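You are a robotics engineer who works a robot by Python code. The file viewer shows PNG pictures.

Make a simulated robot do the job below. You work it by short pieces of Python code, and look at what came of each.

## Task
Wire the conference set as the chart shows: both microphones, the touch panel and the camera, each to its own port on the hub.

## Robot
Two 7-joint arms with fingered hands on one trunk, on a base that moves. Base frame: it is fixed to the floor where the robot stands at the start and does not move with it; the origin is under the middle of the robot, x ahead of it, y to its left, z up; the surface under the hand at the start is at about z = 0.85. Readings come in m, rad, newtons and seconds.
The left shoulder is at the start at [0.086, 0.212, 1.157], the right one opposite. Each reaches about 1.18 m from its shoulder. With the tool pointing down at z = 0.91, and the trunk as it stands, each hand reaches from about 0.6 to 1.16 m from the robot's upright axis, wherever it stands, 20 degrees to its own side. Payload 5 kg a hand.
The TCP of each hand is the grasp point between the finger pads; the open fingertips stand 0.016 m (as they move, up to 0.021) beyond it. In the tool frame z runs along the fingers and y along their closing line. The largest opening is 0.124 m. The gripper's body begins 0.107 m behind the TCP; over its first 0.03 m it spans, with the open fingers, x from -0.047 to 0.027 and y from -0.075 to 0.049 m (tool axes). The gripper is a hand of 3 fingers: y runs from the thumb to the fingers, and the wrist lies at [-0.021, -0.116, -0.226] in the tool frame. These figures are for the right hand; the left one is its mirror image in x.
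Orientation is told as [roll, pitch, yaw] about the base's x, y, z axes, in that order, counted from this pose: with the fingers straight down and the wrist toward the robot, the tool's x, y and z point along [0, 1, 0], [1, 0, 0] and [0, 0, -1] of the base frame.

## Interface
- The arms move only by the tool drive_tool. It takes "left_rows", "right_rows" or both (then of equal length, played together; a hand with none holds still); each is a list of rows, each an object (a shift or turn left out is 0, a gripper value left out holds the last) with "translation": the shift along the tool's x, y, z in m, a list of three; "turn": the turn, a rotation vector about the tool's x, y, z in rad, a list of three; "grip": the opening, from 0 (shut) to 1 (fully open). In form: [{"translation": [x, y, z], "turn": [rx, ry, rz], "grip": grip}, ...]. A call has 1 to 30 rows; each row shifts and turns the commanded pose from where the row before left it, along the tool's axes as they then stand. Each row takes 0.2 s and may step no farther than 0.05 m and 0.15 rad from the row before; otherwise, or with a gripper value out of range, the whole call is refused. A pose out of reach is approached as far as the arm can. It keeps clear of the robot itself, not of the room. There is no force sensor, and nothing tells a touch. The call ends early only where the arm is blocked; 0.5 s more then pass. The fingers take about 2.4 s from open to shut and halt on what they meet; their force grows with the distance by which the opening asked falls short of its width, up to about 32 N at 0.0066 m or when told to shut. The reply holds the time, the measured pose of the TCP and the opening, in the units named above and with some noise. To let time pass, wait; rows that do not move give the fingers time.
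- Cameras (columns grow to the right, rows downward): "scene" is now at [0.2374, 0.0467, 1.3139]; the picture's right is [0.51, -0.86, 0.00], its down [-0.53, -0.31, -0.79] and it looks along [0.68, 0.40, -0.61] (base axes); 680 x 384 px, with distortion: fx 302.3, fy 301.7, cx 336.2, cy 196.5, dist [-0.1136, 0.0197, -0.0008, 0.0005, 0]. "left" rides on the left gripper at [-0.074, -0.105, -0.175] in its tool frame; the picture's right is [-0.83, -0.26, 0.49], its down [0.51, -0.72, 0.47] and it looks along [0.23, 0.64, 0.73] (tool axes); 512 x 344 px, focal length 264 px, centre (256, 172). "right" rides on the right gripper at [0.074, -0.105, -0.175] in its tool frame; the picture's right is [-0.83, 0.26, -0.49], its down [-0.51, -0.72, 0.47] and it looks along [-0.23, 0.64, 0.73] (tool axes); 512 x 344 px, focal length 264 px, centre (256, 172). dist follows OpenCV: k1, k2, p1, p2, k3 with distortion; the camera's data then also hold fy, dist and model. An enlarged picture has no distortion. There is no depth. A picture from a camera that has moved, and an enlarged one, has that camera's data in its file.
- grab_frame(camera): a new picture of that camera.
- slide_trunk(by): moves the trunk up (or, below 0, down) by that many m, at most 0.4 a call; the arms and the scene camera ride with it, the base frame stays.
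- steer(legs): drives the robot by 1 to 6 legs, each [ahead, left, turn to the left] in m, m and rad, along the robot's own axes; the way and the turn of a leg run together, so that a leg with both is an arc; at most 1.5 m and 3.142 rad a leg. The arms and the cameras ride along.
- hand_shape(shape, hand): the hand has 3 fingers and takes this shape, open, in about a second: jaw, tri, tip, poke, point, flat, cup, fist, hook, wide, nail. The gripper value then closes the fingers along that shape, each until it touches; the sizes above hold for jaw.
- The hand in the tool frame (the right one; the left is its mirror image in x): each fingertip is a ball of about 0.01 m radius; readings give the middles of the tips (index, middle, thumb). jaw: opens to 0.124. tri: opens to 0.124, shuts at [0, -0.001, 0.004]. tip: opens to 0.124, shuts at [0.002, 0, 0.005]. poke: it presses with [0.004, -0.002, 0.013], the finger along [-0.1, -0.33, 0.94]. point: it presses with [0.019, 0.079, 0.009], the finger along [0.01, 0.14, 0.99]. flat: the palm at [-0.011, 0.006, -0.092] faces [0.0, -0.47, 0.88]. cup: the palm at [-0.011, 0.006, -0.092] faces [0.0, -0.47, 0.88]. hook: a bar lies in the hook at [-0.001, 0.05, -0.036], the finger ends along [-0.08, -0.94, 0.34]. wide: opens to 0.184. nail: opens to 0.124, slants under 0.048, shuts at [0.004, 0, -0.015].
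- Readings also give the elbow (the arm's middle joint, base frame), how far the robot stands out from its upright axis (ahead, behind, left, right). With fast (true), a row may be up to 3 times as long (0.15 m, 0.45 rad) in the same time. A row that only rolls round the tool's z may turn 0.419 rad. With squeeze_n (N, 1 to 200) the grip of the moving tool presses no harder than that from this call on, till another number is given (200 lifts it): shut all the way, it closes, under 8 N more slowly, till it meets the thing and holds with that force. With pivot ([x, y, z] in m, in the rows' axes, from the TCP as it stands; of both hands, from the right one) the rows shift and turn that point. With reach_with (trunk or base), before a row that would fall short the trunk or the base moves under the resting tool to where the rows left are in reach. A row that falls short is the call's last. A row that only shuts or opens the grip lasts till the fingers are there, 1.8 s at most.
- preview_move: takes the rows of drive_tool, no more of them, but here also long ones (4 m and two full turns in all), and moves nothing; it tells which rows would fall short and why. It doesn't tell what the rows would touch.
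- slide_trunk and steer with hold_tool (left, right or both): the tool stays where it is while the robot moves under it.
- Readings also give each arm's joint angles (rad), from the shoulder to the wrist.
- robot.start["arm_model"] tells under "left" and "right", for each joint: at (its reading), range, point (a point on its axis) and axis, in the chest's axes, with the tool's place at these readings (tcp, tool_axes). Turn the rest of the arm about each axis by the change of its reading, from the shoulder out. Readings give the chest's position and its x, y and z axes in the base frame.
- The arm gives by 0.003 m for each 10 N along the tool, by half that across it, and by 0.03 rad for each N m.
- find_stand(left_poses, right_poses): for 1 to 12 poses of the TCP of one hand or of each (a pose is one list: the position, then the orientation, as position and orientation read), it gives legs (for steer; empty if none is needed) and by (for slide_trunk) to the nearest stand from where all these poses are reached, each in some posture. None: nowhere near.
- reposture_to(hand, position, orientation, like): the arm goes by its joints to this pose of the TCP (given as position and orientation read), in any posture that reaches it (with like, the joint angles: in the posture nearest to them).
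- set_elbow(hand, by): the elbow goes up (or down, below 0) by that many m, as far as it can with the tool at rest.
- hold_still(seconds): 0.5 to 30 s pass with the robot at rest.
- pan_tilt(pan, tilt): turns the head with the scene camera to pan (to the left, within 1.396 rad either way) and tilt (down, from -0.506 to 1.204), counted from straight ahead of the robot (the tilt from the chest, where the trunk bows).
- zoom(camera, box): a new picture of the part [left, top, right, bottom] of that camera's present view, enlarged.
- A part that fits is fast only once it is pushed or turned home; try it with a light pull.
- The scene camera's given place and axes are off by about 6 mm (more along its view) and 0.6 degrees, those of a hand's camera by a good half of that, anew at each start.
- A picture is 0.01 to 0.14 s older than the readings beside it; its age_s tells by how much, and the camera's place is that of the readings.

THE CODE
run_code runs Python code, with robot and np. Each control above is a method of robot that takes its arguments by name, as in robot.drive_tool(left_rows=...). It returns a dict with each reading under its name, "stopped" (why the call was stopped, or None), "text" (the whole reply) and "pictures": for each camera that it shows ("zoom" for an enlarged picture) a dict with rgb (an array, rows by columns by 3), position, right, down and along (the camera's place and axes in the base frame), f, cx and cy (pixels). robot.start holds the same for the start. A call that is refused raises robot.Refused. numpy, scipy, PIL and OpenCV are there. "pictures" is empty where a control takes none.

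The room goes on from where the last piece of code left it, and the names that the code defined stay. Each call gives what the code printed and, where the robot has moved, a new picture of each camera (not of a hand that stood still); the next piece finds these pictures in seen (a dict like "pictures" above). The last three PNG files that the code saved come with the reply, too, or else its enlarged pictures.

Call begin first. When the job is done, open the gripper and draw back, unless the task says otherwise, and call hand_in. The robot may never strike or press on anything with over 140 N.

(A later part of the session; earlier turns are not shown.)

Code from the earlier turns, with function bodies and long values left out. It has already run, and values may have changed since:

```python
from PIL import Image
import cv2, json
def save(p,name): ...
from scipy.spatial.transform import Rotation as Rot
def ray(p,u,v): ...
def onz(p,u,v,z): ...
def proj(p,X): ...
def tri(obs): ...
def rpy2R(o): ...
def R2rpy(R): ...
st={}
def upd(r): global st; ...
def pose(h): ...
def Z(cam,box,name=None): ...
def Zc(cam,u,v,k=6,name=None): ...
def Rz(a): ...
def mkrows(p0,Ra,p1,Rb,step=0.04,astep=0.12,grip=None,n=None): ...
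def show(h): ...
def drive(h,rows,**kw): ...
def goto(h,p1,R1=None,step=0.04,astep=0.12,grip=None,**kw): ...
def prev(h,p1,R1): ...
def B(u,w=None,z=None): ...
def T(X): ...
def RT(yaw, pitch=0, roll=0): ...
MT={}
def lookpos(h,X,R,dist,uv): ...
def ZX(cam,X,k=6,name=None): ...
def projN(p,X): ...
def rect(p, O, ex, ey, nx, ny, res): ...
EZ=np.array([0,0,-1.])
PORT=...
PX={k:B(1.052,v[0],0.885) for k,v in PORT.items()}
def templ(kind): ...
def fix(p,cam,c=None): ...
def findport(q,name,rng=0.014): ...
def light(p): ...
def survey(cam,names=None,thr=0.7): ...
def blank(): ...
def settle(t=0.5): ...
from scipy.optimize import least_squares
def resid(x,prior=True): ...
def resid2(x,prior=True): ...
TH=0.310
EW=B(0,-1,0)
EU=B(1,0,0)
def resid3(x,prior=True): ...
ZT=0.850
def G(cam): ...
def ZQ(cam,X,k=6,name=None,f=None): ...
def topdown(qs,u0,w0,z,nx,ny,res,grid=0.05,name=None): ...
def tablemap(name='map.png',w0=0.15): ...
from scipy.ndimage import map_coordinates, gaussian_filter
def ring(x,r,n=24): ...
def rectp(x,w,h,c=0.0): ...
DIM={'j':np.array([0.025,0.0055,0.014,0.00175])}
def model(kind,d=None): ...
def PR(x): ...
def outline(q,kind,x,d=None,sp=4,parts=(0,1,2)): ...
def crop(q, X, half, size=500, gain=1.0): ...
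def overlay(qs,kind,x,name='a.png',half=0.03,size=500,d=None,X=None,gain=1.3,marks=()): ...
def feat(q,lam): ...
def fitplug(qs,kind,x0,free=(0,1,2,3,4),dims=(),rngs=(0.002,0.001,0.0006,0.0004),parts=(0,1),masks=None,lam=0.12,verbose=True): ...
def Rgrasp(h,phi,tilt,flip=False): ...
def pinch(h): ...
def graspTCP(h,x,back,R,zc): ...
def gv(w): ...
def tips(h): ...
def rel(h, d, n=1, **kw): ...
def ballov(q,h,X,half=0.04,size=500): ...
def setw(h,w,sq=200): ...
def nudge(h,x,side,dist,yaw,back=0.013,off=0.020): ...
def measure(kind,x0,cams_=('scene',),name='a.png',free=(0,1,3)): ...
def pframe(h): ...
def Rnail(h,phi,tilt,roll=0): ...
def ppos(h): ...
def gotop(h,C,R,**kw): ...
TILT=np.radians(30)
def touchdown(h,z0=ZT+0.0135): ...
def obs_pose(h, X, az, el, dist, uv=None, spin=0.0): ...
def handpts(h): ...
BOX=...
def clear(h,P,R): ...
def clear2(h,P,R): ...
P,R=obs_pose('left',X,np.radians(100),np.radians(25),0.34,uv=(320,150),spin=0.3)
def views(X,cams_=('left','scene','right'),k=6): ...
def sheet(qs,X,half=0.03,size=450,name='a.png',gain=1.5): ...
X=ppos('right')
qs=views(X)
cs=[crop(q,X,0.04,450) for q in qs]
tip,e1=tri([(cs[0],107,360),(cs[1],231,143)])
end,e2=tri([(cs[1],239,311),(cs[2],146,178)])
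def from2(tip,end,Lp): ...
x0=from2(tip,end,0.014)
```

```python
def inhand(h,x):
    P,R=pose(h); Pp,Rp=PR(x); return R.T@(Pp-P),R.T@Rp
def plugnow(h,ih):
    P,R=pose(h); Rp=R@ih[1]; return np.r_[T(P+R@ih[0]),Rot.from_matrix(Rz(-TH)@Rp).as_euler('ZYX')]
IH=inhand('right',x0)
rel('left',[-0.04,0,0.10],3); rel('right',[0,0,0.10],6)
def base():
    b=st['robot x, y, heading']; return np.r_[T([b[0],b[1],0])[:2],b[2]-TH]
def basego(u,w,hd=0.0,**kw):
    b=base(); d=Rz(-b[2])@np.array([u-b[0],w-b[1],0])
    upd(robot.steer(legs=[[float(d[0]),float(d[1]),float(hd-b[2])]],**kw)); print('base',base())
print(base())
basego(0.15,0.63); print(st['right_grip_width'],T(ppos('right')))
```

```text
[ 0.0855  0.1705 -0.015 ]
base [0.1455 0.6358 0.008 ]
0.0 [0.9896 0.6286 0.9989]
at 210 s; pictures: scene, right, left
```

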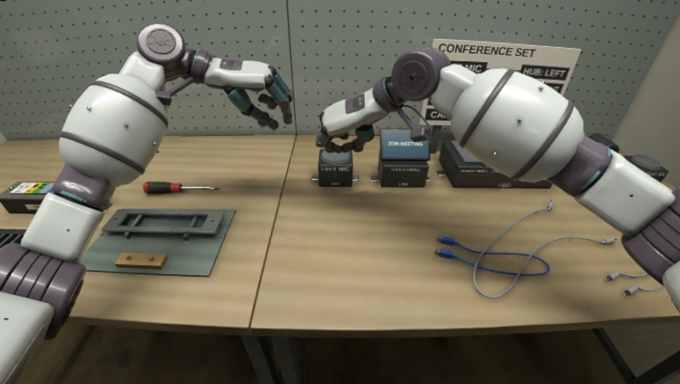

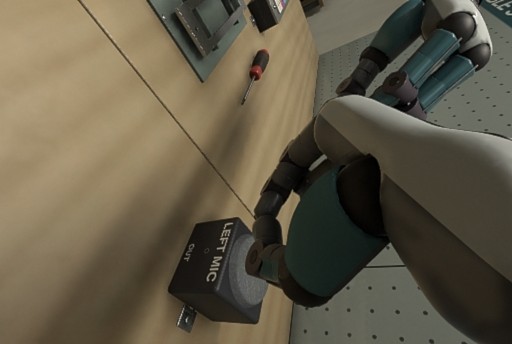

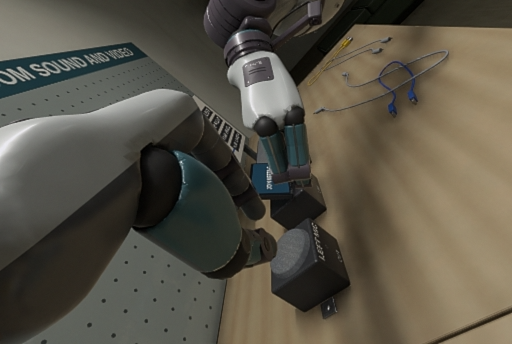

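```python
goto('right',pose('right')[0]+B(-0.15,-0.25,0.06),RT(0.3))
goto('left',pose('left')[0]+B(-0.15,0.15,0.04),RT(-0.3))
basego(0.10,0.15); show('left'); show('right')
tablemap();
```

```text
base [ 0.0964  0.159  -0.008 ]
left p [0.6441 0.6538 1.0991] o [-0.004  0.    -0.002] w 0.0114 q [1.662, 0.915, -0.55, 1.995, 1.189, -1.695, 0.469]
right p [0.7971 0.1431 1.0486] o [-0.005  0.002  0.596] w 0.0 q [1.899, 1.103, -1.016, 2.053, 1.257, -1.395, 0.604]
at 221 s; pictures: scene, right, left, map.png
```

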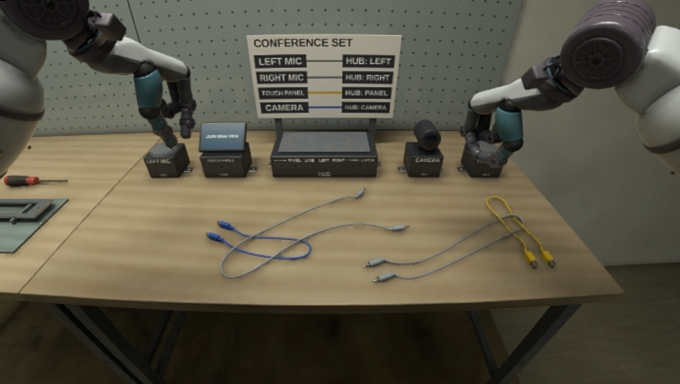

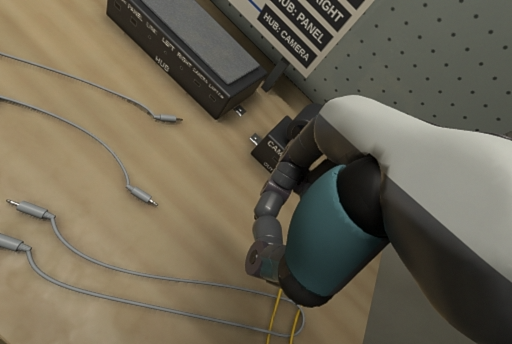

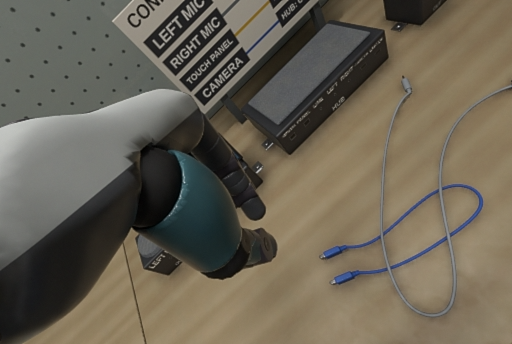

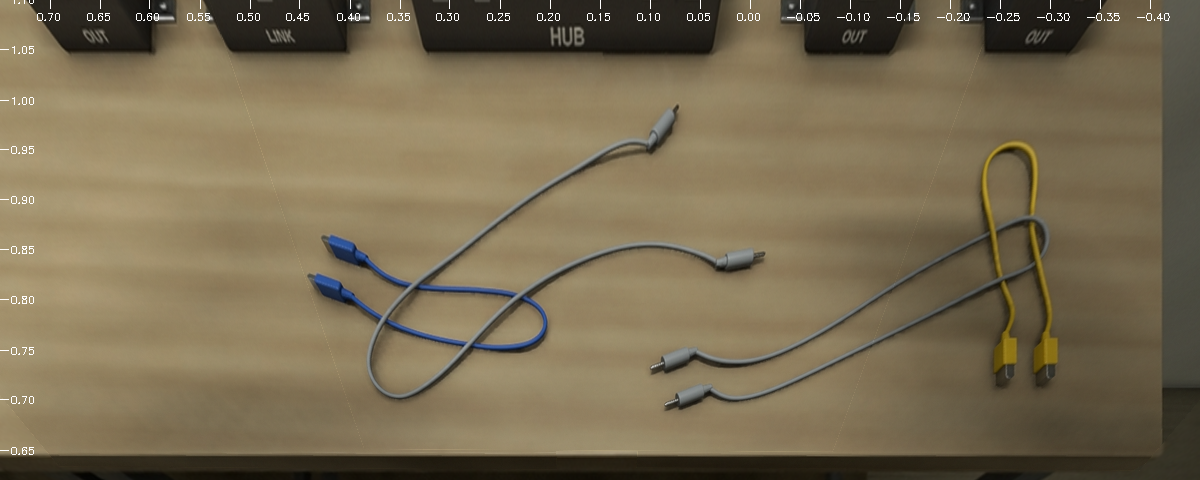

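```python
def Rn(h,phi,pitch=0,roll=0):
    # hand straight down, plug toward the index side; plug heading phi, pitch (+ nose down), roll
    a,l,c,o=pframe(h)
    F=np.array([-a,-l,-c]).T
    return Rz(TH)@Rot.from_euler('ZYX',[phi,pitch,roll]).as_matrix()@F.T
def prevp(h,C,R): return prev(h,C-R@pframe(h)[3],R).split('\n')[0][:400]
def fk(h,q):
    m=robot.start['arm_model'][h]; M=np.eye(4); pts=[]
    for i in range(7):
        pts.append((M@np.r_[m['point'][i],1])[:3])
        A=np.eye(4); A[:3,:3]=Rot.from_rotvec(np.array(m['axis'][i])/np.linalg.norm(m['axis'][i])*(q[i]-m['at'][i])).as_matrix(); A[:3,3]=m['point'][i]-A[:3,:3]@m['point'][i]; M=M@A
    return (M@np.r_[m['tcp'],1])[:3],M[:3,:3]@np.array(m['tool_axes']).T,np.array(pts)
def chest(bs=None,dz=0):
    Cp=np.array(st['chest position']); Cr=np.array(st['chest axes']).T
    if bs is not None:
        b=base(); Rd=Rz(bs[2]-b[2]); Cp=B(bs[0],bs[1],0)+Rd@(Cp-B(b[0],b[1],0)); Cr=Rd@Cr
    return Cp+[0,0,dz],Cr
def ik(h,P,R,bs=None,dz=0,q0=None):
    Cp,Cr=chest(bs,dz); Pc=Cr.T@(P-Cp); Rc=Cr.T@R; rg=np.array(robot.start['arm_model'][h]['range'])
    q0=np.array(st[h+'_joint angles'] if q0 is None else q0)
    def f(q):
        p,r,_=fk(h,q); return np.r_[(p-Pc)*100,Rot.from_matrix(r.T@Rc).as_rotvec()*30,(q-q0)*0.05,0.3*np.maximum(0,np.abs(q-rg.mean(1))-(rg[:,1]-rg[:,0])/2+0.35)]
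    s=least_squares(f,np.clip(q0,rg[:,0]+.01,rg[:,1]-.01),bounds=rg.T); p,r,pts=fk(h,s.x)
    return s.x,np.linalg.norm(s.fun[:6]),np.array([T(Cp+Cr@x) for x in pts[[3,5]]])
p,r_,_=fk('left',st['left_joint angles']); Cp,Cr=chest(); print(Cp+Cr@p,st['left_position'])
R=Rn('left',np.radians(-35)); print(prevp('left',B(0.97,0.09,0.86),R))
R=Rn('left',0); print(prevp('left',B(1.03,0.642,0.894),R))
for bw in [0.6,0.45,0.3,0.15,0.0]:
  for dz in [0,0.15]:
    q_,e,pts=ik('left',B(1.03,0.642,0.88),R,[0.15,bw,0],dz); print(bw,dz,q_.round(2),round(e,2),pts.ravel().round(2))
```

```text
[0.6431 0.6543 1.0979] [0.6441, 0.6538, 1.0991]
every row is in reach
every row is in reach
0.6 0 [ 1.51 -0.4  -0.01  1.05 -1.04 -2.01  1.46] 3.27 [0.61 0.63 0.93 1.02 0.52 1.08]
0.6 0.15 [ 1.42 -0.29 -0.23  0.9  -0.72 -2.01  1.74] 0.0 [0.61 0.67 1.04 1.02 0.51 1.1 ]
0.45 0 [ 2.34  0.32 -2.09  1.22  1.47 -1.77  2.44] 0.0 [0.69 0.79 1.24 1.02 0.51 1.1 ]
0.45 0.15 [ 1.34 -0.15 -0.11  1.11 -0.78 -1.96  1.52] 0.0 [0.59 0.59 0.99 1.02 0.51 1.1 ]
0.3 0 [ 2.29  0.57 -1.98  1.28  1.27 -1.77  2.29] 0.0 [0.65 0.74 1.21 1.02 0.51 1.1 ]
0.3 0.15 [ 1.93  0.56 -1.68  1.18  0.95 -1.77  2.28] 0.0 [0.65 0.74 1.22 1.02 0.51 1.1 ]
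0.15 0 [ 2.14  0.77 -1.71  1.22  1.   -1.78  2.04] 0.0 [0.61 0.67 1.15 1.02 0.51 1.1 ]
0.15 0.15 [ 1.73  0.7  -1.28  1.11  0.65 -1.75  1.99] 0.0 [0.6  0.64 1.16 1.02 0.51 1.1 ]
0.0 0 [ 1.88  0.84 -1.2   1.03  0.63 -1.75  1.69] 0.0 [0.57 0.55 1.08 1.02 0.51 1.1 ]
0.0 0.15 [ 1.58  0.7  -0.85  0.9   0.34 -1.62  1.66] 0.0 [0.57 0.5  1.12 1.02 0.51 1.1 ]
at 221 s; pictures: scene
```

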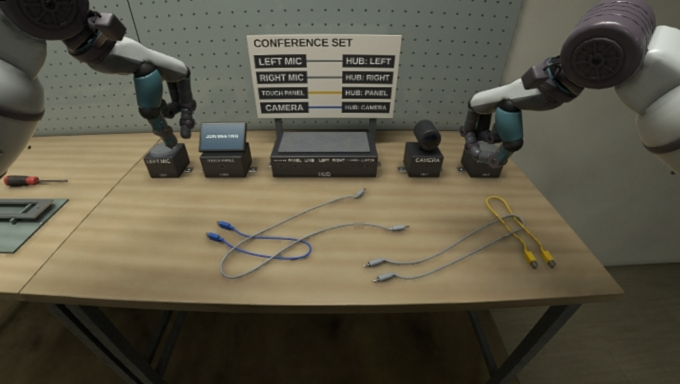

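```python
def show(h):
    P,R=pose(h); print(h,'pinch',T(ppos(h)),'w',st[h+'_grip_width'],'q',st[h+'_joint angles'],'elbow',T(st[h+'_elbow']).round(3))
goto('right',B(0.78,-0.30,1.08),RT(0.0))
upd(robot.hand_shape(shape='nail',hand='left')); setw('left',0.022); print(st['left_fingertips'])
upd(robot.set_elbow(hand='left',by=0.15)); show('left')
Rg=Rn('left',np.radians(-35))
gotop('left',B(0.88,0.25,1.02),Rn('left',np.radians(-70))); show('left')
gotop('left',B(0.945,0.105,0.93),Rg); settle(); show('left')
xg1=measure('j',[0.984,0.079,ZT+.006,np.radians(-35),0,0],('left',))
```

```text
[[-0.0047, 0.0206, -0.015], [0.0122, -0.0036, -0.0563], [-0.0035, -0.0224, -0.0171]]
left pinch [0.81   0.4227 1.1145] w 0.0238 q [2.255, 1.145, -1.353, 1.995, 1.412, -1.299, 0.574] elbow [0.416 0.787 1.198]
left pinch [0.8806 0.2488 1.015 ] w 0.024 q [2.215, 0.661, -1.532, 1.911, 0.953, -1.677, 1.599] elbow [0.585 0.631 1.191]
left pinch [0.9472 0.1032 0.9342] w 0.024 q [2.231, 0.152, -1.742, 1.354, 1.121, -1.85, 2.159] elbow [0.665 0.401 1.192]
fit [0.9777 0.0813 0.856 ] deg [-37.3   0.    0. ] n [170] inl [0.95]
at 235 s; pictures: scene, right, left, a.png
```

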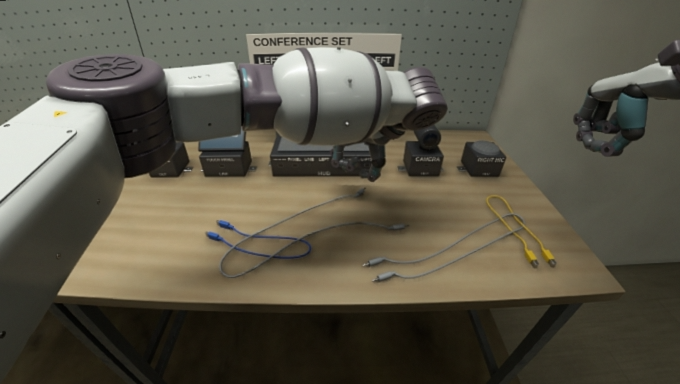

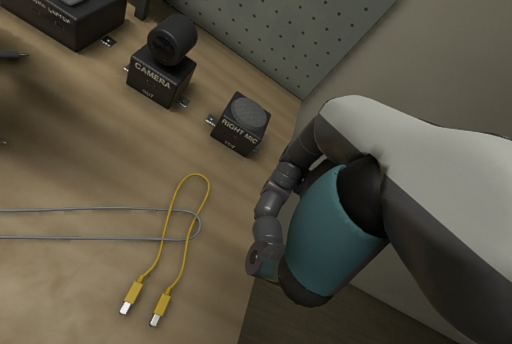

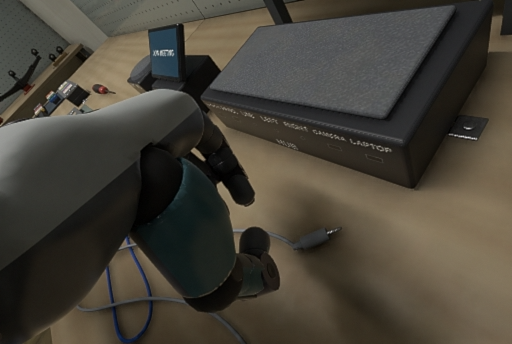

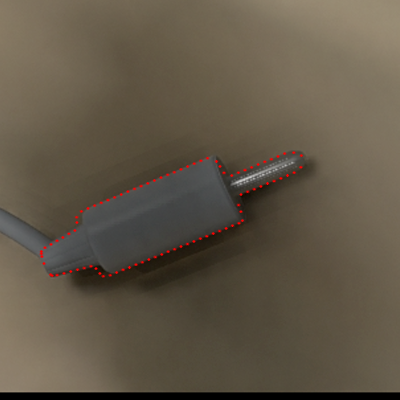

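```python
def fine(h,C,R,**kw):
    gotop(h,C,R,**kw); drive(h,[{}])
    if np.linalg.norm(ppos(h)-C)>0.0012 or Rot.from_matrix(pose(h)[1].T@R).magnitude()>0.008: gotop(h,C,R); drive(h,[{}])
def touchdown(h,z0=ZT+0.0125,n=3):
    dz=ppos(h)[2]-z0
    if dz>0.001: rel(h,[0,0,-dz],max(1,int(dz/0.005)))
    zs=[ppos(h)[2]]
    for i in range(n):
        rel(h,[0,0,-0.0012]); zs.append(ppos(h)[2])
    print('down',np.array(zs)-ZT)
def shut(h,sq=5):
    r=drive(h,[{'grip':0.0}],squeeze_n=sq); ws=[r[h+'_grip_width']]
    for i in range(3): r=drive(h,[{}]*3); ws.append(r[h+'_grip_width'])
    print('shut',ws,st[h+'_fingertips'],round(ppos(h)[2]-ZT,4))
h='left'
Rg=Rn(h,xg1[3]); P,Rp=PR(xg1); C=P-0.0175*Rp[:,0]; C[2]=ZT+0.0105
gotop(h,C+[0,0,0.05],Rg); fine(h,C+[0,0,0.014],Rg,step=0.015); print(T(C),T(ppos(h)))
z0=ZQ(h,C,4)
touchdown(h); shut(h)
za=ZQ(h,C,4)
rel(h,[0,0,0.032],4); settle(); print(st[h+'_grip_width'],st[h+'_fingertips'])
C2=ppos(h); zb=ZQ(h,C2,4); zc=ZQ('scene',C2,6)
Image.fromarray(np.hstack([crop(z0,C,0.04,350,1.4)['rgb'],crop(za,C,0.04,350,1.4)['rgb'],crop(zb,C2,0.04,350,1.4)['rgb'],crop(zc,C2,0.04,350,1.4)['rgb']])).save('a.png')
```

```text
[0.9637 0.0919 0.8605] [0.9643 0.0931 0.8749]
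down [0.0119 0.0111 0.0108 0.0105]
shut [0.0089, 0.0071, 0.007, 0.007] [[-0.0062, 0.0116, -0.0155], [0.0131, -0.0033, -0.0687], [-0.0023, -0.0164, -0.0168]] 0.009
0.0059 [[-0.0062, 0.0116, -0.0155], [0.0131, -0.0033, -0.0687], [-0.0023, -0.0164, -0.0168]]
at 246 s; pictures: scene, left, a.png
```

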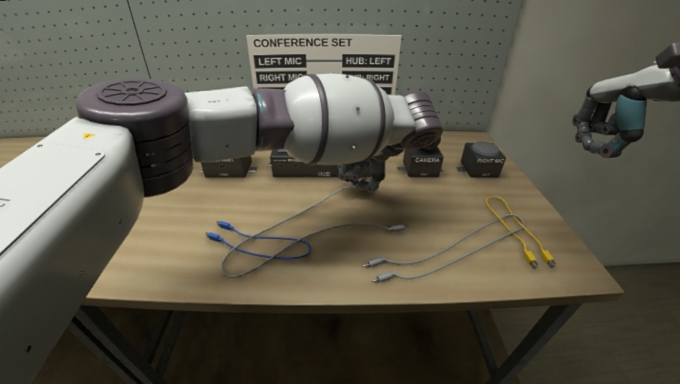

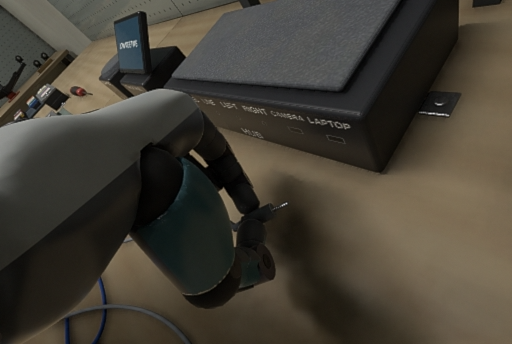

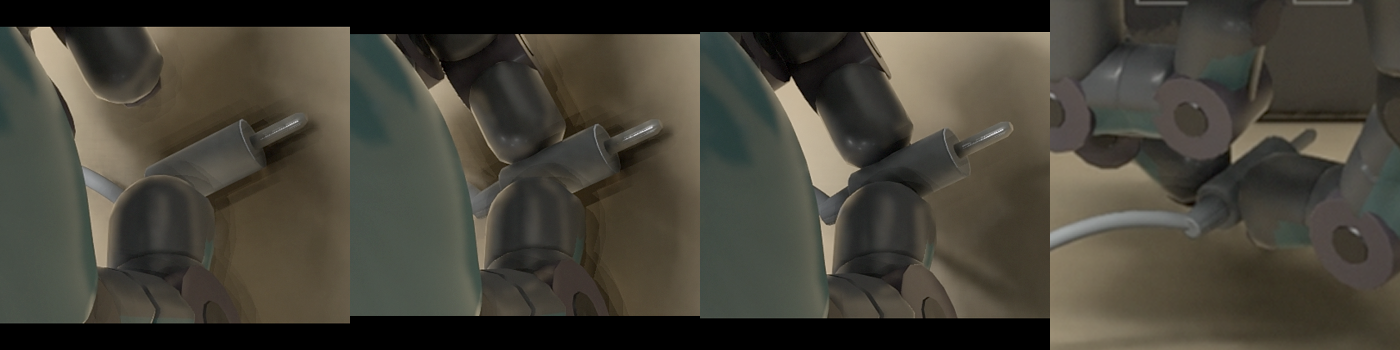

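```python
ims=[]
def snap(h): 
    C=ppos(h); return crop(ZQ(h,C,5),C+0.008*pose(h)[1][:,0]*(1 if h=='right' else -1),0.035,340,1.4)['rgb']
ims.append(snap(h))
settle(8); print(st[h+'_grip_width'],st[h+'_fingertips']); ims.append(snap(h))
fine(h,B(0.93,0.16,0.91),Rn(h,0),step=0.02,astep=0.08); settle(4); print(st[h+'_grip_width'],st[h+'_fingertips']); ims.append(snap(h))
rel(h,[0,0,0.05],2); rel(h,[0,0,-0.05],2); settle(4); print(st[h+'_grip_width'],st[h+'_fingertips']); ims.append(snap(h))
Image.fromarray(np.hstack(ims)).save('a.png'); show(h)
X=ppos(h); qs=views(X,('scene','left'),5); sheet(qs,X,0.04,name='b.png')
```

```text
0.0054 [[-0.0062, 0.0107, -0.0138], [0.0132, -0.0043, -0.0692], [-0.0028, -0.0151, -0.0175]]
0.0047 [[-0.0058, 0.0103, -0.0141], [0.0132, -0.0043, -0.0692], [-0.0035, -0.016, -0.0161]]
0.0044 [[-0.0062, 0.0111, -0.0144], [0.0132, -0.0043, -0.0692], [-0.0031, -0.0153, -0.0172]]
left pinch [0.9291 0.1587 0.9096] w 0.0044 q [2.335, 0.091, -1.99, 1.201, 1.578, -1.902, 2.649] elbow [0.66  0.375 1.229]
at 268 s; pictures: scene, left, a.png, b.png
```

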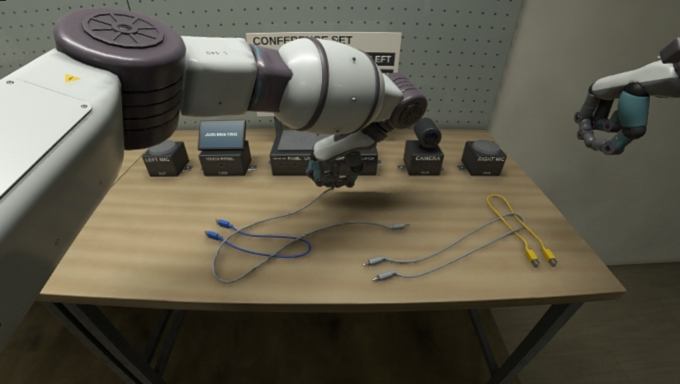

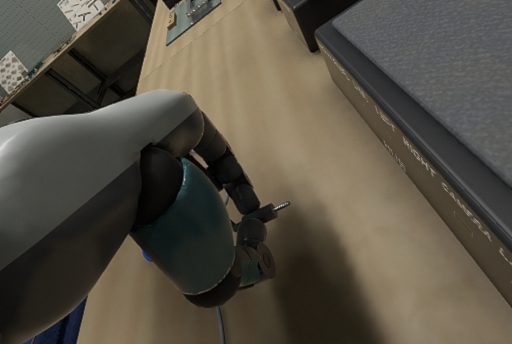

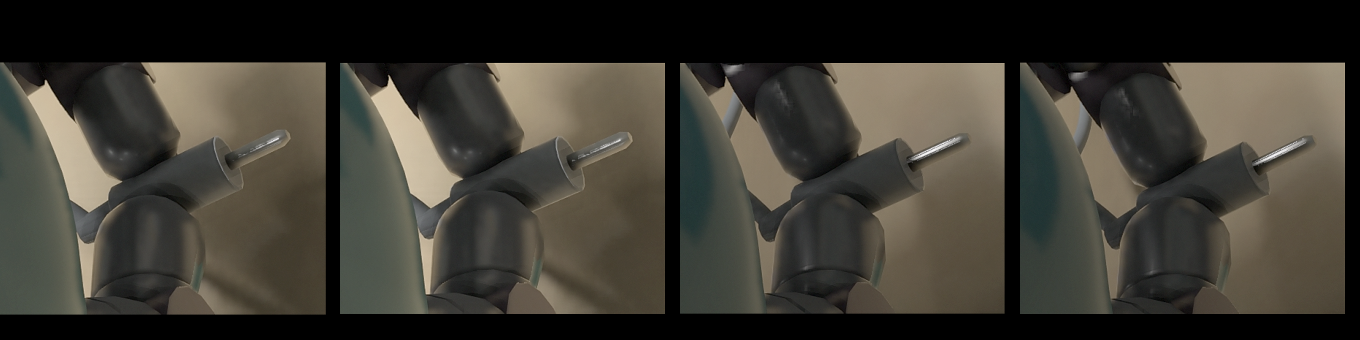

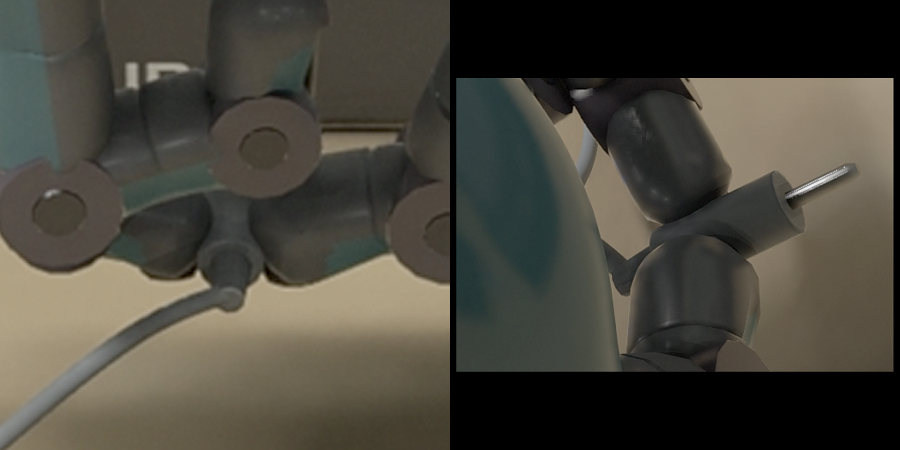

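```python
rel(h,[0,0,-0.03],3)
ims=[]
for i in range(4):
    settle(10); print(st['t'],st[h+'_grip_width'],st[h+'_fingertips']); ims.append(snap(h))
Image.fromarray(np.hstack(ims)).save('a.png')
X=ppos(h); qs=views(X,('scene','left'),6); sheet(qs,X,0.03,name='b.png',gain=1.8)
```

```text
279.0 0.0035 [[-0.0054, 0.0101, -0.0141], [0.0132, -0.0043, -0.0692], [-0.0031, -0.016, -0.0154]]
289.0 0.004 [[-0.0054, 0.0101, -0.0141], [0.0132, -0.0043, -0.0692], [-0.0024, -0.0148, -0.0175]]
299.0 0.0035 [[-0.0054, 0.0101, -0.0141], [0.0132, -0.0043, -0.0692], [-0.0032, -0.015, -0.0163]]
309.0 0.0033 [[-0.0054, 0.0101, -0.0141], [0.0132, -0.0043, -0.0692], [-0.0032, -0.015, -0.0163]]
at 309 s; pictures: scene, left, a.png, b.png
```

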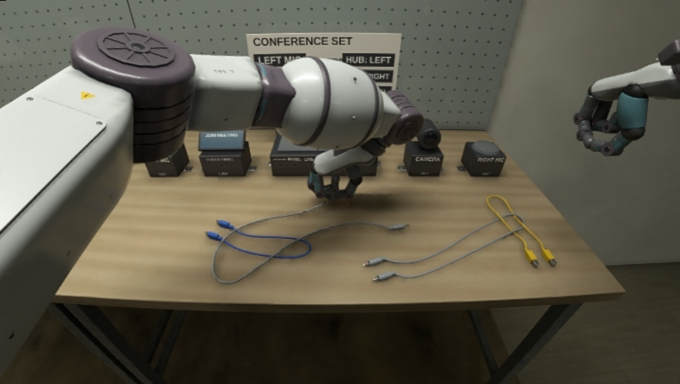

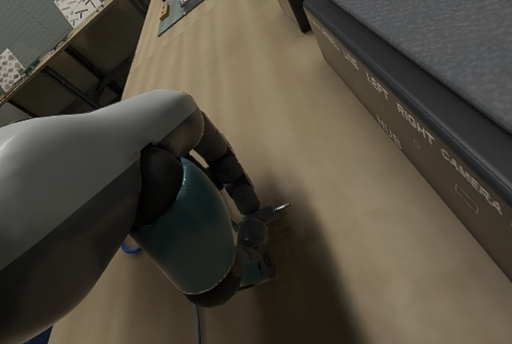

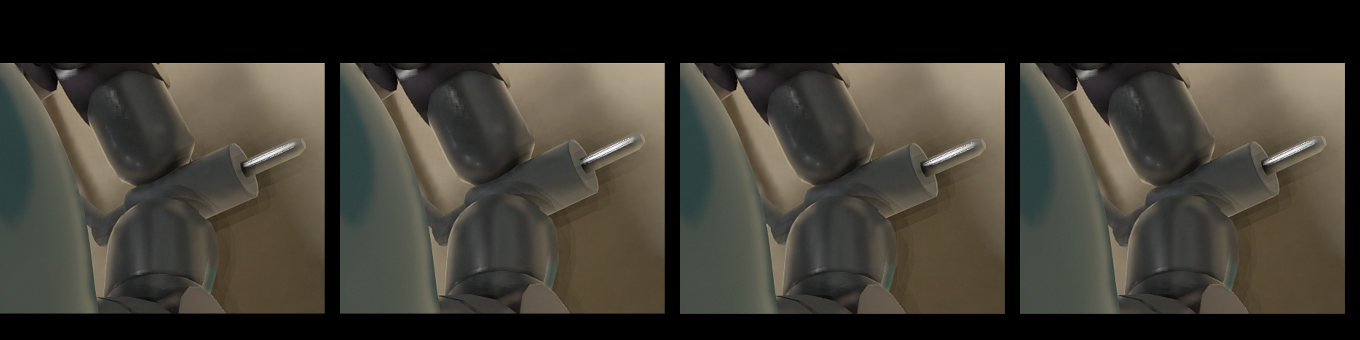

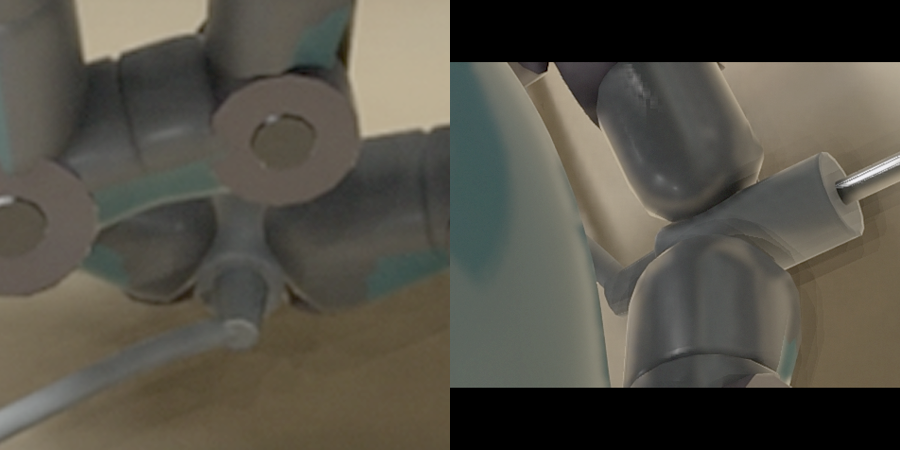

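```python
ims=[]
drive(h,[{'grip':0.0}]*3,squeeze_n=10)
for i in range(3):
    settle(5); print(st['t'],st[h+'_grip_width'],st[h+'_fingertips']); ims.append(snap(h))
Image.fromarray(np.hstack(ims)).save('a.png')
X=ppos(h); qs=views(X,('scene','left'),5); sheet(qs,X,0.04,name='b.png',gain=1.8)
```

```text
314.7 0.0031 [[-0.0054, 0.0101, -0.0141], [0.0129, -0.0024, -0.071], [-0.0025, -0.0156, -0.0175]]
319.7 0.0029 [[-0.0069, 0.0104, -0.0141], [0.0129, -0.0024, -0.071], [-0.003, -0.0154, -0.0163]]
324.7 0.0029 [[-0.0069, 0.0104, -0.0141], [0.0129, -0.0024, -0.071], [-0.003, -0.0154, -0.0163]]
at 325 s; pictures: scene, a.png, b.png
```

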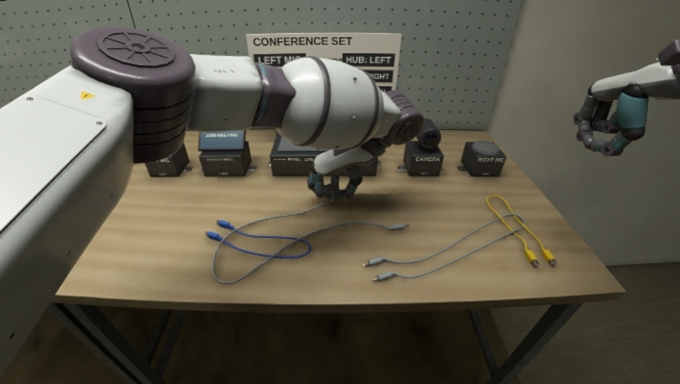

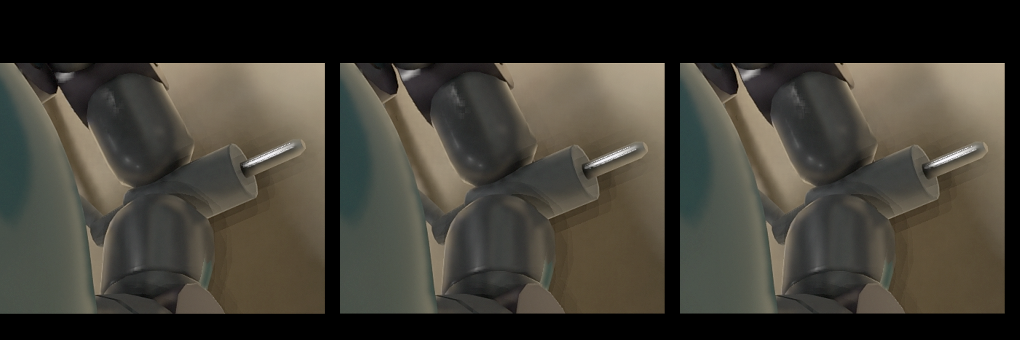

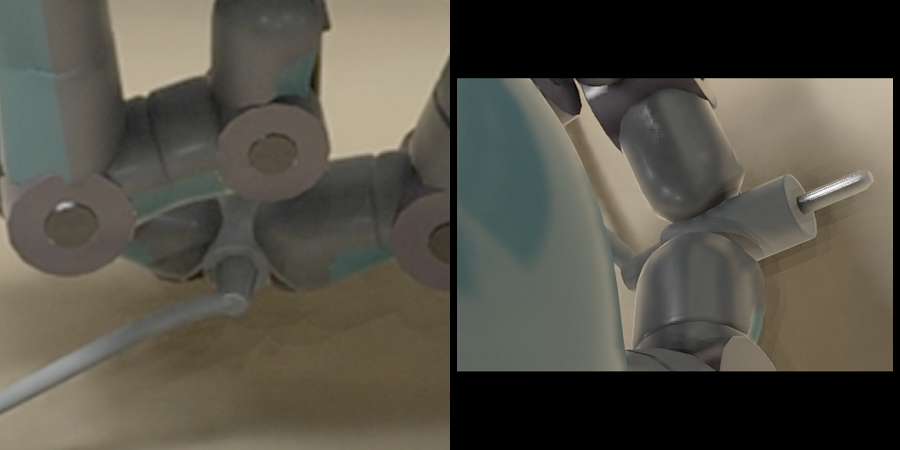

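```python
R=Rn(h,0)
print(prevp(h,B(0.95,0.642,0.97),R))
gotop(h,B(0.93,0.18,0.96),R,step=0.015); print(st[h+'_grip_width'])
gotop(h,B(0.92,0.42,0.99),R,step=0.02); print(st[h+'_grip_width'])
gotop(h,B(0.93,0.642,0.97),R,step=0.02); show(h)
fine(h,B(0.945,0.642,0.90),R,step=0.015); show(h)
```

```text
every row is in reach
0.0029
0.0028
left pinch [0.9297 0.6442 0.9685] w 0.0027 q [2.545, 0.808, -2.194, 1.44, 1.309, -1.7, 2.183] elbow [0.519 0.695 1.277]
left pinch [0.9437 0.6406 0.8987] w 0.0027 q [2.431, 0.775, -2.19, 1.377, 1.288, -1.621, 2.204] elbow [0.541 0.679 1.246]
at 335 s; pictures: scene, left
```

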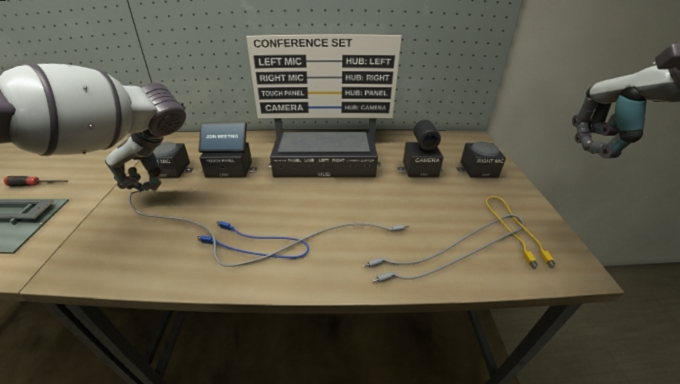

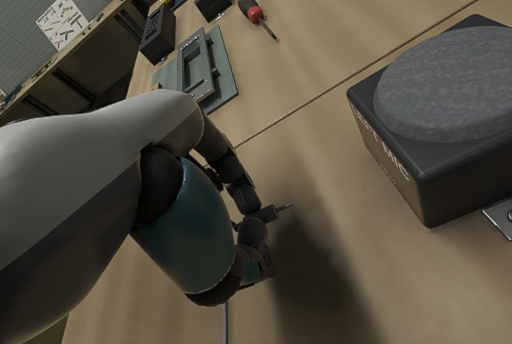

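```python
def armpts(h,q=None):
    Cp,Cr=chest(); _,_,pts=fk(h,st[h+'_joint angles'] if q is None else q); e,w=Cp+Cr@pts[3],Cp+Cr@pts[5]
    return [(e+(w-e)*t,r) for t,r in[(0,.075),(.3,.06),(.55,.085),(.75,.085),(1,.07)]]
def boxdist(X):
    X=T(X); return min(np.linalg.norm(np.maximum(0,np.maximum(np.array(lo)-X,X-np.array(hi)))) for lo,hi in BOX)
def findobs(h,X,azs,els,dists,other=None,n=400,seed=0,top=6):
    rs=np.random.RandomState(seed); c=[]; o='left' if h=='right' else 'right'
    Po,Ro=other if other is not None else pose(o)
    osp=[(Po+Ro@a,r) for a,r in handpts(o)]+armpts(o)
    for i in range(n):
        az,el,d=np.radians(rs.uniform(*azs)),np.radians(rs.uniform(*els)),rs.uniform(*dists)
        uv=(rs.uniform(70,215),rs.uniform(60,280)); uv=uv if h=='right' else (512-uv[0],uv[1]); sp=rs.uniform(-1.5,1.5)
        P,R=obs_pose(h,X,az,el,d,uv,sp); c1=clear(h,P,R)
        if c1<0.025: continue
        c2=min(np.linalg.norm(P+R@a-b)-r-r2 for a,r in handpts(h) for b,r2 in osp)
        if c2<0.04: continue
        c.append((min(c1,0.05)+min(c2,0.07)-0.15*d,P,R,(np.degrees(az).round(),np.degrees(el).round(),round(d,2),np.round(uv),round(sp,2),round(c1,3),round(c2,3))))
    c.sort(key=lambda a:-a[0]); out=[]
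    for s_,P,R,info in c[:40]:
        q_,e,pts=ik(h,P,R)
        if e>0.1: continue
        c3=min(boxdist(a)-r for a,r in armpts(h,q_))
        if c3<0.03: continue
        if not prev(h,P,R).startswith('every'): continue
        print(info,T(P).round(3),q_.round(2),round(c3,3)); out.append((P,R))
        if len(out)>=top: break
    return out
Rl=Rn('left',0)
cand=findobs('right',PX['LM']-0.008*EU,(-103,-99),(10,20),(0.38,0.6),other=(B(1.03,0.642,0.88),Rl),n=800)
```

```text
(np.float64(-100.0), np.float64(14.0), 0.46, array([190., 263.]), -1.36, np.float64(0.063), np.float64(0.071)) [0.942 0.417 0.973] [ 1.67  0.12 -0.88  1.26  1.69 -1.21 -2.6 ] 0.042
(np.float64(-102.0), np.float64(14.0), 0.48, array([212., 268.]), -1.08, np.float64(0.07), np.float64(0.084)) [0.941 0.399 0.971] [ 1.69  0.15 -0.89  1.28  1.68 -1.21 -2.39] 0.048
(np.float64(-102.0), np.float64(19.0), 0.49, array([ 89., 115.]), -0.67, np.float64(0.052), np.float64(0.099)) [1.113 0.321 1.013] [ 1.73  0.15 -0.81  1.03  1.59 -0.67 -1.02] 0.07
(np.float64(-100.0), np.float64(12.0), 0.49, array([ 78., 104.]), -1.44, np.float64(0.067), np.float64(0.078)) [1.079 0.325 1.067] [ 2.04  0.37 -1.59  1.18  0.43  0.45  0.13] 0.096
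(np.float64(-100.0), np.float64(17.0), 0.51, array([182., 268.]), -1.39, np.float64(0.089), np.float64(0.082)) [0.93  0.374 0.998] [ 1.69  0.19 -0.86  1.33  1.72 -1.3  -2.57] 0.052
(np.float64(-99.0), np.float64(15.0), 0.52, array([116., 127.]), -1.11, np.float64(0.063), np.float64(0.084)) [1.087 0.319 1.053] [ 1.65  0.11 -0.6   1.08  1.74 -0.86 -1.74] 0.037
at 335 s; pictures: scene
```

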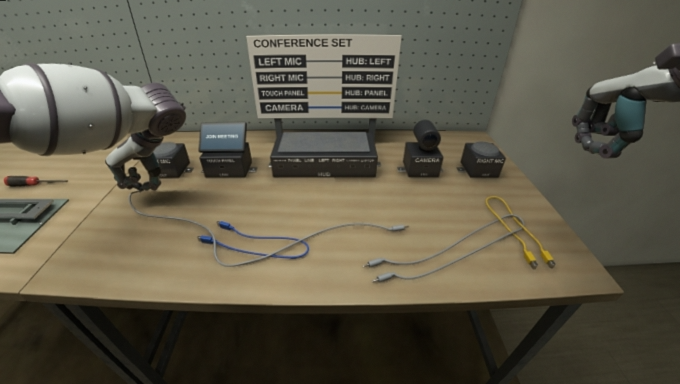

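```python
def pathclear(h,P1,R1):
    P0,Ra=pose(h); rv=Rot.from_matrix(Ra.T@R1).as_rotvec(); o='left' if h=='right' else 'right'; Po,Ro=pose(o)
    osp=[(Po+Ro@a,r) for a,r in handpts(o)]+armpts(o); c1=c2=9
    for t in np.linspace(0,1,15):
        P=P0+(P1-P0)*t; R=Ra@Rot.from_rotvec(rv*t).as_matrix(); c1=min(c1,clear(h,P,R))
        c2=min(c2,min(np.linalg.norm(P+R@a-b)-r-r2 for a,r in handpts(h) for b,r2 in osp))
    return round(c1,3),round(c2,3)
def safe(h,P,R,m=0.015,**kw):
    c=pathclear(h,P,R); t=prev(h,P,R)
    assert min(c)>m and t.startswith('every'),(c,t)
    goto(h,P,R,**kw)
P,R=cand[2]
safe('right',P+B(-0.12,-0.08,0.06),R); safe('right',P,R); settle(); show('right')
fine('left',B(1.047-0.031-0.012,0.642,0.897),Rl,step=0.01); settle(); show('left')
X=PX['LM']-0.022*EU; qs=views(X,('right','scene')); qs.append(ZQ('left',X,4)); sheet(qs,X,0.04)
```

```text
right pinch [1.1051 0.3146 1.021 ] w 0.0 q [1.798, 0.195, -0.96, 1.023, 1.733, -0.586, -1.038] elbow [ 0.638 -0.12   1.014]
left pinch [1.0046 0.6422 0.8964] w 0.0025 q [2.334, 0.668, -2.107, 1.131, 1.267, -1.606, 2.089] elbow [0.579 0.641 1.219]
at 344 s; pictures: scene, right, left, a.png
```

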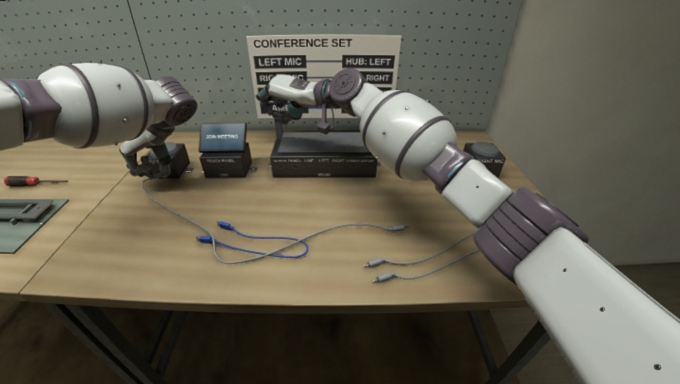

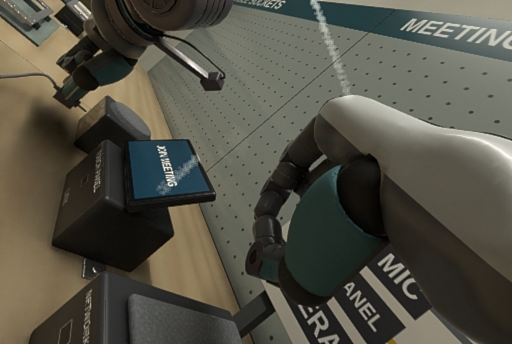

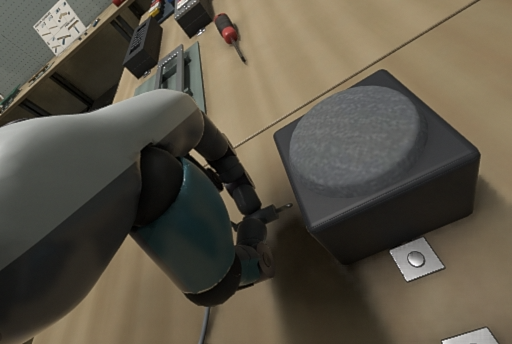

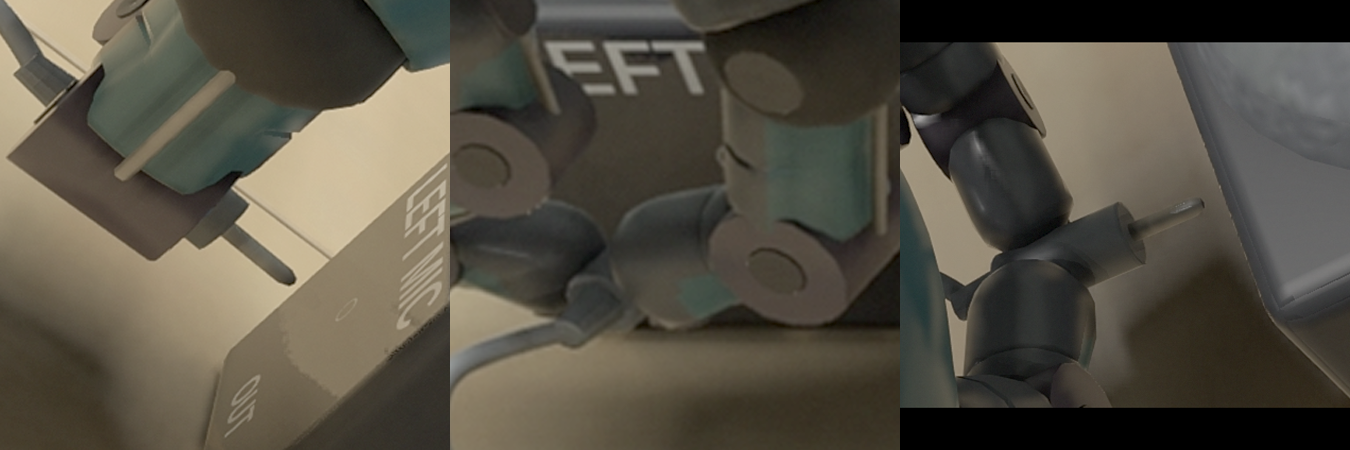

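```python
def relief(Lb): return np.vstack([ring(-Lb,0.004),ring(-Lb-0.011,0.0027)])
def model(kind,d=None):
    d=DIM[kind] if d is None else d
    if kind=='j':
        Lb,rb,Lp,rp=d
        return [np.vstack([ring(0,rb),ring(-Lb,rb)]),np.vstack([ring(0,rp),ring(Lp-0.0017,rp),ring(Lp,rp*0.5)]),relief(Lb)]
    Lb,Wb,Hb,Ln,Wn,Hn,ch=d; c=0.0015
    return [np.vstack([rectp(0,Wb-2*c,Hb-2*c),rectp(-c,Wb,Hb,c),rectp(-Lb+c,Wb,Hb,c),rectp(-Lb,Wb-2*c,Hb-2*c)]),np.vstack([rectp(0,Wn,Hn),rectp(Ln-ch,Wn,Hn),rectp(Ln,Wn-ch,Hn-ch)]),relief(Lb)]
def rim(name,n=200):
    k=PORT[name][1]; a=np.arange(n)*2*np.pi/n
    if k=='j': y,z=0.00262*np.cos(a),0.00262*np.sin(a)
    else:
        hw,hh=(0.007,0.00505) if k=='e' else (0.007,0.0032); m=np.maximum(np.abs(np.cos(a)),np.abs(np.sin(a))); y,z=hw*np.cos(a)/m,hh*np.sin(a)/m
    return PX[name]+y[:,None]*EW+z[:,None]*EZ
def shifted(q,d):
    o=dict(q); o['cx']=q['cx']+d[0]; o['cy']=q['cy']+d[1]; return o
def regport(q,name,rng=0.004):
    g=q['rgb'].astype(float).mean(2); g=gaussian_filter(g,0.8)-gaussian_filter(g,3); g=np.clip(g,-3,6)
    uv=projN(q,rim(name))-0.5; sc=q['f']/((PX[name]-q['position'])@q['along']); n=rng*sc
    best=(0,0)
    for st_,r in((1,n),(0.2,1.2)):
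        s=np.arange(-r,r+1e-6,st_); D=np.stack(np.meshgrid(s+best[0],s+best[1]),-1).reshape(-1,2)
        v=map_coordinates(g,[uv[None,:,1]+D[:,1:],uv[None,:,0]+D[:,:1]],order=1).mean(1); best=D[np.argmax(v)]
    print('reg',q['cam'],name,(best/sc*1000).round(2),'mm score',v.max().round(2)); return best
def fitrel(qs,kind,x0,xr,sig,free=(0,1,2,3,4),rngs=(0.002,0.0015,0.001,0.0006,0.0004),lam=0.7,verbose=True):
    # xr: per view, list of axial ranges that are visible; sig: per view, allowed image shift in m
    x=np.array(x0,float); free=list(free); ims=[feat(q,lam) for q in qs]; sh=np.zeros((len(qs),2)); Mo=np.vstack(model(kind)); off=np.cumsum([0]+[len(m) for m in model(kind)])
    scs=[q['f']/((B(x[:3])-q['position'])@q['along']) for q in qs]
    for rg in rngs:
        data=[]
        for i,(q,im) in enumerate(zip(qs,ims)):
            sc=scs[i]; n=max(rg*sc,1.5); s=np.arange(-n,n+0.01,0.25)
            for k,a,b,t,pt,nrm in outline(shifted(q,sh[i]*sc),kind,x,sp=max(1.0,0.0004*sc),parts=(0,1,2)):
                ax=Mo[a+off[k],0]*(1-t)+Mo[b+off[k],0]*t
                if not any(lo<=ax<=hi for lo,hi in xr[i]): continue
                pp=pt+s[:,None]*nrm-0.5
                if pp.min()<1 or pp[:,0].max()>im.shape[1]-2 or pp[:,1].max()>im.shape[0]-2: continue
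                f=lambda o:np.stack([map_coordinates(im[...,c],[pp[:,1]+o*nrm[1],pp[:,0]+o*nrm[0]],order=1) for c in range(3)],1)
                g=np.linalg.norm(f(0.8)-f(-0.8),axis=1); j=np.argmax(g*np.exp(-0.5*(s/n)**2))
                if j in(0,len(s)-1) or g[j]<2.5: continue
                data.append((i,a+off[k],b+off[k],t,pt+s[j]*nrm,nrm,min(g[j],8)/8/sc*1000))
        I,Ai,Bi,Tt,E,N,Wt=[np.array([t[k] for t in data]) for k in range(7)]; Tt=Tt[:,None]
        def res(y):
            xx=x.copy();xx[free]=y[:len(free)];s2=y[len(free):].reshape(-1,2)
            P,R=PR(xx);M=P+Mo@R.T;r=np.zeros(len(I))
            for i,q in enumerate(qs):
                uv=projN(q,M)+s2[i]*scs[i];m=I==i
                r[m]=((uv[Ai[m]]*(1-Tt[m])+uv[Bi[m]]*Tt[m]-E[m])*N[m]).sum(1)*Wt[m]
            fs=max(0.15,rg*200); r=np.sign(r)*fs*np.sqrt(np.log1p((r/fs)**2))
            return np.r_[r,(xx-np.array(x0))/np.array([.02,.02,.02,.5,.5,.5]),(s2/np.array(sig)[:,None]).ravel()*0.3]
        so=least_squares(res,np.r_[x[free],sh.ravel()],x_scale=np.r_[np.array([1e-3]*3+[.05]*3)[free],[1e-3]*sh.size])
        x[free]=so.x[:len(free)]; sh=so.x[len(free):].reshape(-1,2)
    r=so.fun[:len(I)]
    if verbose: print('fit',x[:3],'deg',np.degrees(x[3:]).round(1),'n',[int((I==i).sum()) for i in range(len(qs))],'inl',[round(float((np.abs(r[I==i])<0.16).mean()),2) for i in range(len(qs))],'shift mm',(sh*1000).round(2).tolist())
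    return x,[shifted(q,sh[i]*scs[i]) for i,q in enumerate(qs)]
def tipof(kind,x):
    P,R=PR(x); return P+R[:,0]*DIM[kind][2 if kind=='j' else 3]
qo=shifted(qs[0],regport(qs[0],'LM')); qsc=shifted(qs[1],regport(ZQ('scene',PX['TP']),'TP'))
cs=[crop(q,X,0.04,450) for q in qs]
tip,e1=tri([(cs[0],294,283),(cs[2],303,203)]); end,e2=tri([(cs[0],22,66),(cs[1],125,337)]); print(T(tip),e1,T(end),e2,np.linalg.norm(tip-end))
x0=from2(tip,end,0.014); print(x0)
XR=[[(-0.003,1),(-1,-0.029)],[(-1,-0.027)],[(-0.008,1)]]
x1,qq=fitrel([qo,qsc,qs[2]],'j',x0,XR,[0.0001,0.0003,0.0006])
print('tip-port',T(tipof('j',x1)-PX['LM'])*1000)
overlay(qq,'j',x1,'a.png',half=0.035,size=450,X=X,gain=1.6,marks=[PX['LM']])
```

```text
reg right LM [ 1.36 -0.03] mm score 4.09
reg scene TP [0.12 0.12] mm score 6.0
[1.039  0.6394 0.89  ] [0.0006701699835971637, 0.0006701699835966973] [0.9886 0.6412 0.8914] [0.00044814458648522755, 0.00044814458648466746] 0.05049299117027877
[ 1.025   0.6399  0.8904 -0.0353  0.0287  0.    ]
fit [1.0251 0.6451 0.8882] deg [5.4 5.3 0. ] n [152, 21, 83] inl [0.95, 0.86, 0.78] shift mm [[0.02, -0.01], [-0.32, 0.01], [0.79, 2.22]]
tip-port [-8.0007  4.4259 -3.5712]
at 344 s; pictures: a.png
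```

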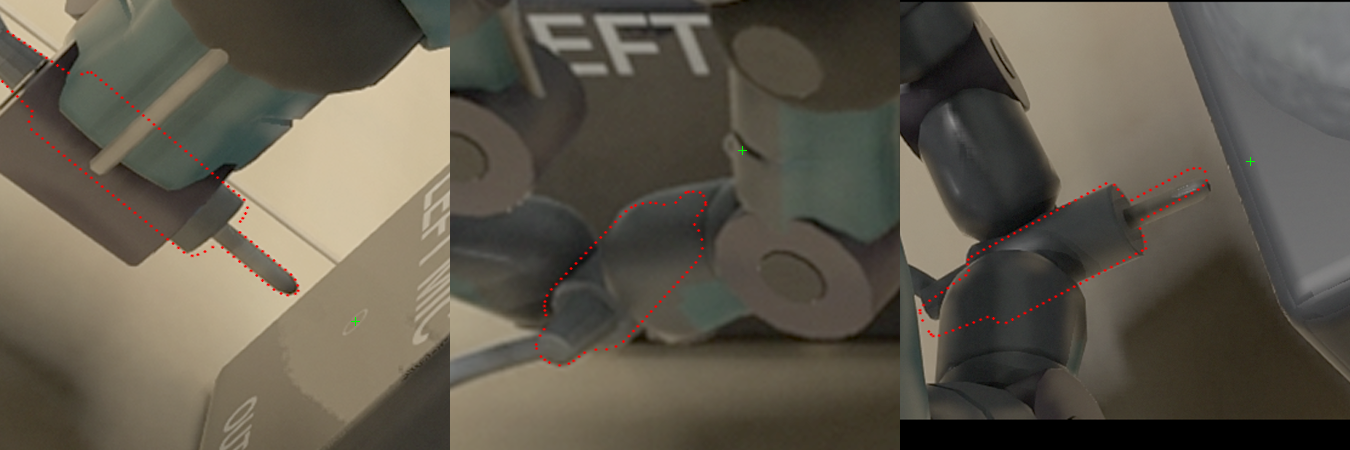

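```python
def fitpts(qs,cs,kind,x0,pts,sig,free=(0,1,2,3,4)):
    # pts: (view, model point or axial position, u, v) in the crops cs
    x=np.array(x0,float); free=list(free); scs=[c['f']/((B(x[:3])-c['position'])@c['along']) for c in cs]
    def res(y):
        xx=x.copy();xx[free]=y[:len(free)];s2=y[len(free):].reshape(-1,2);P,R=PR(xx);r=[]
        for i,m,u,v in pts:
            m=np.array([m,0,0]) if np.isscalar(m) else np.array(m)
            r+=list(((projN(cs[i],P+R@m)-[u,v])/scs[i]+s2[i])/0.0003)
        return np.r_[r,(s2/np.array(sig)[:,None]).ravel(),(xx-np.array(x0))/np.array([.02,.02,.02,.5,.5,.5])]
    so=least_squares(res,np.r_[x[free],np.zeros(2*len(qs))],x_scale=1e-3); x[free]=so.x[:len(free)]; sh=so.x[len(free):].reshape(-1,2)
    print('pts',x[:3],np.degrees(x[3:]).round(1),'res mm',(so.fun[:2*len(pts)]*0.3).round(2),'shift',(sh*1000).round(2).tolist())
    return x,sh
def withsh(qs,x,sh): return [shifted(q,sh[i]*q['f']/((B(x[:3])-q['position'])@q['along'])) for i,q in enumerate(qs)]
def gridded(c):
    im=c['rgb'].copy()
    for k in range(0,im.shape[0],50):
        for j in range(0,im.shape[1],50): cv2.circle(im,(j,k),1,(0,255,255),-1)
    return im
Q=[qo,qsc,qs[2]]; cs=[crop(q,X,0.04,450) for q in Q]
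d0=projN(cs[0],X)-projN(crop(qs[0],X,0.04,450),X)
print(d0)
Image.fromarray(np.hstack([gridded(crop(q,X,0.04,450,1.6)) for q in Q])).save('a.png')
```

```text
[0. 0.]
at 344 s; pictures: a.png
```

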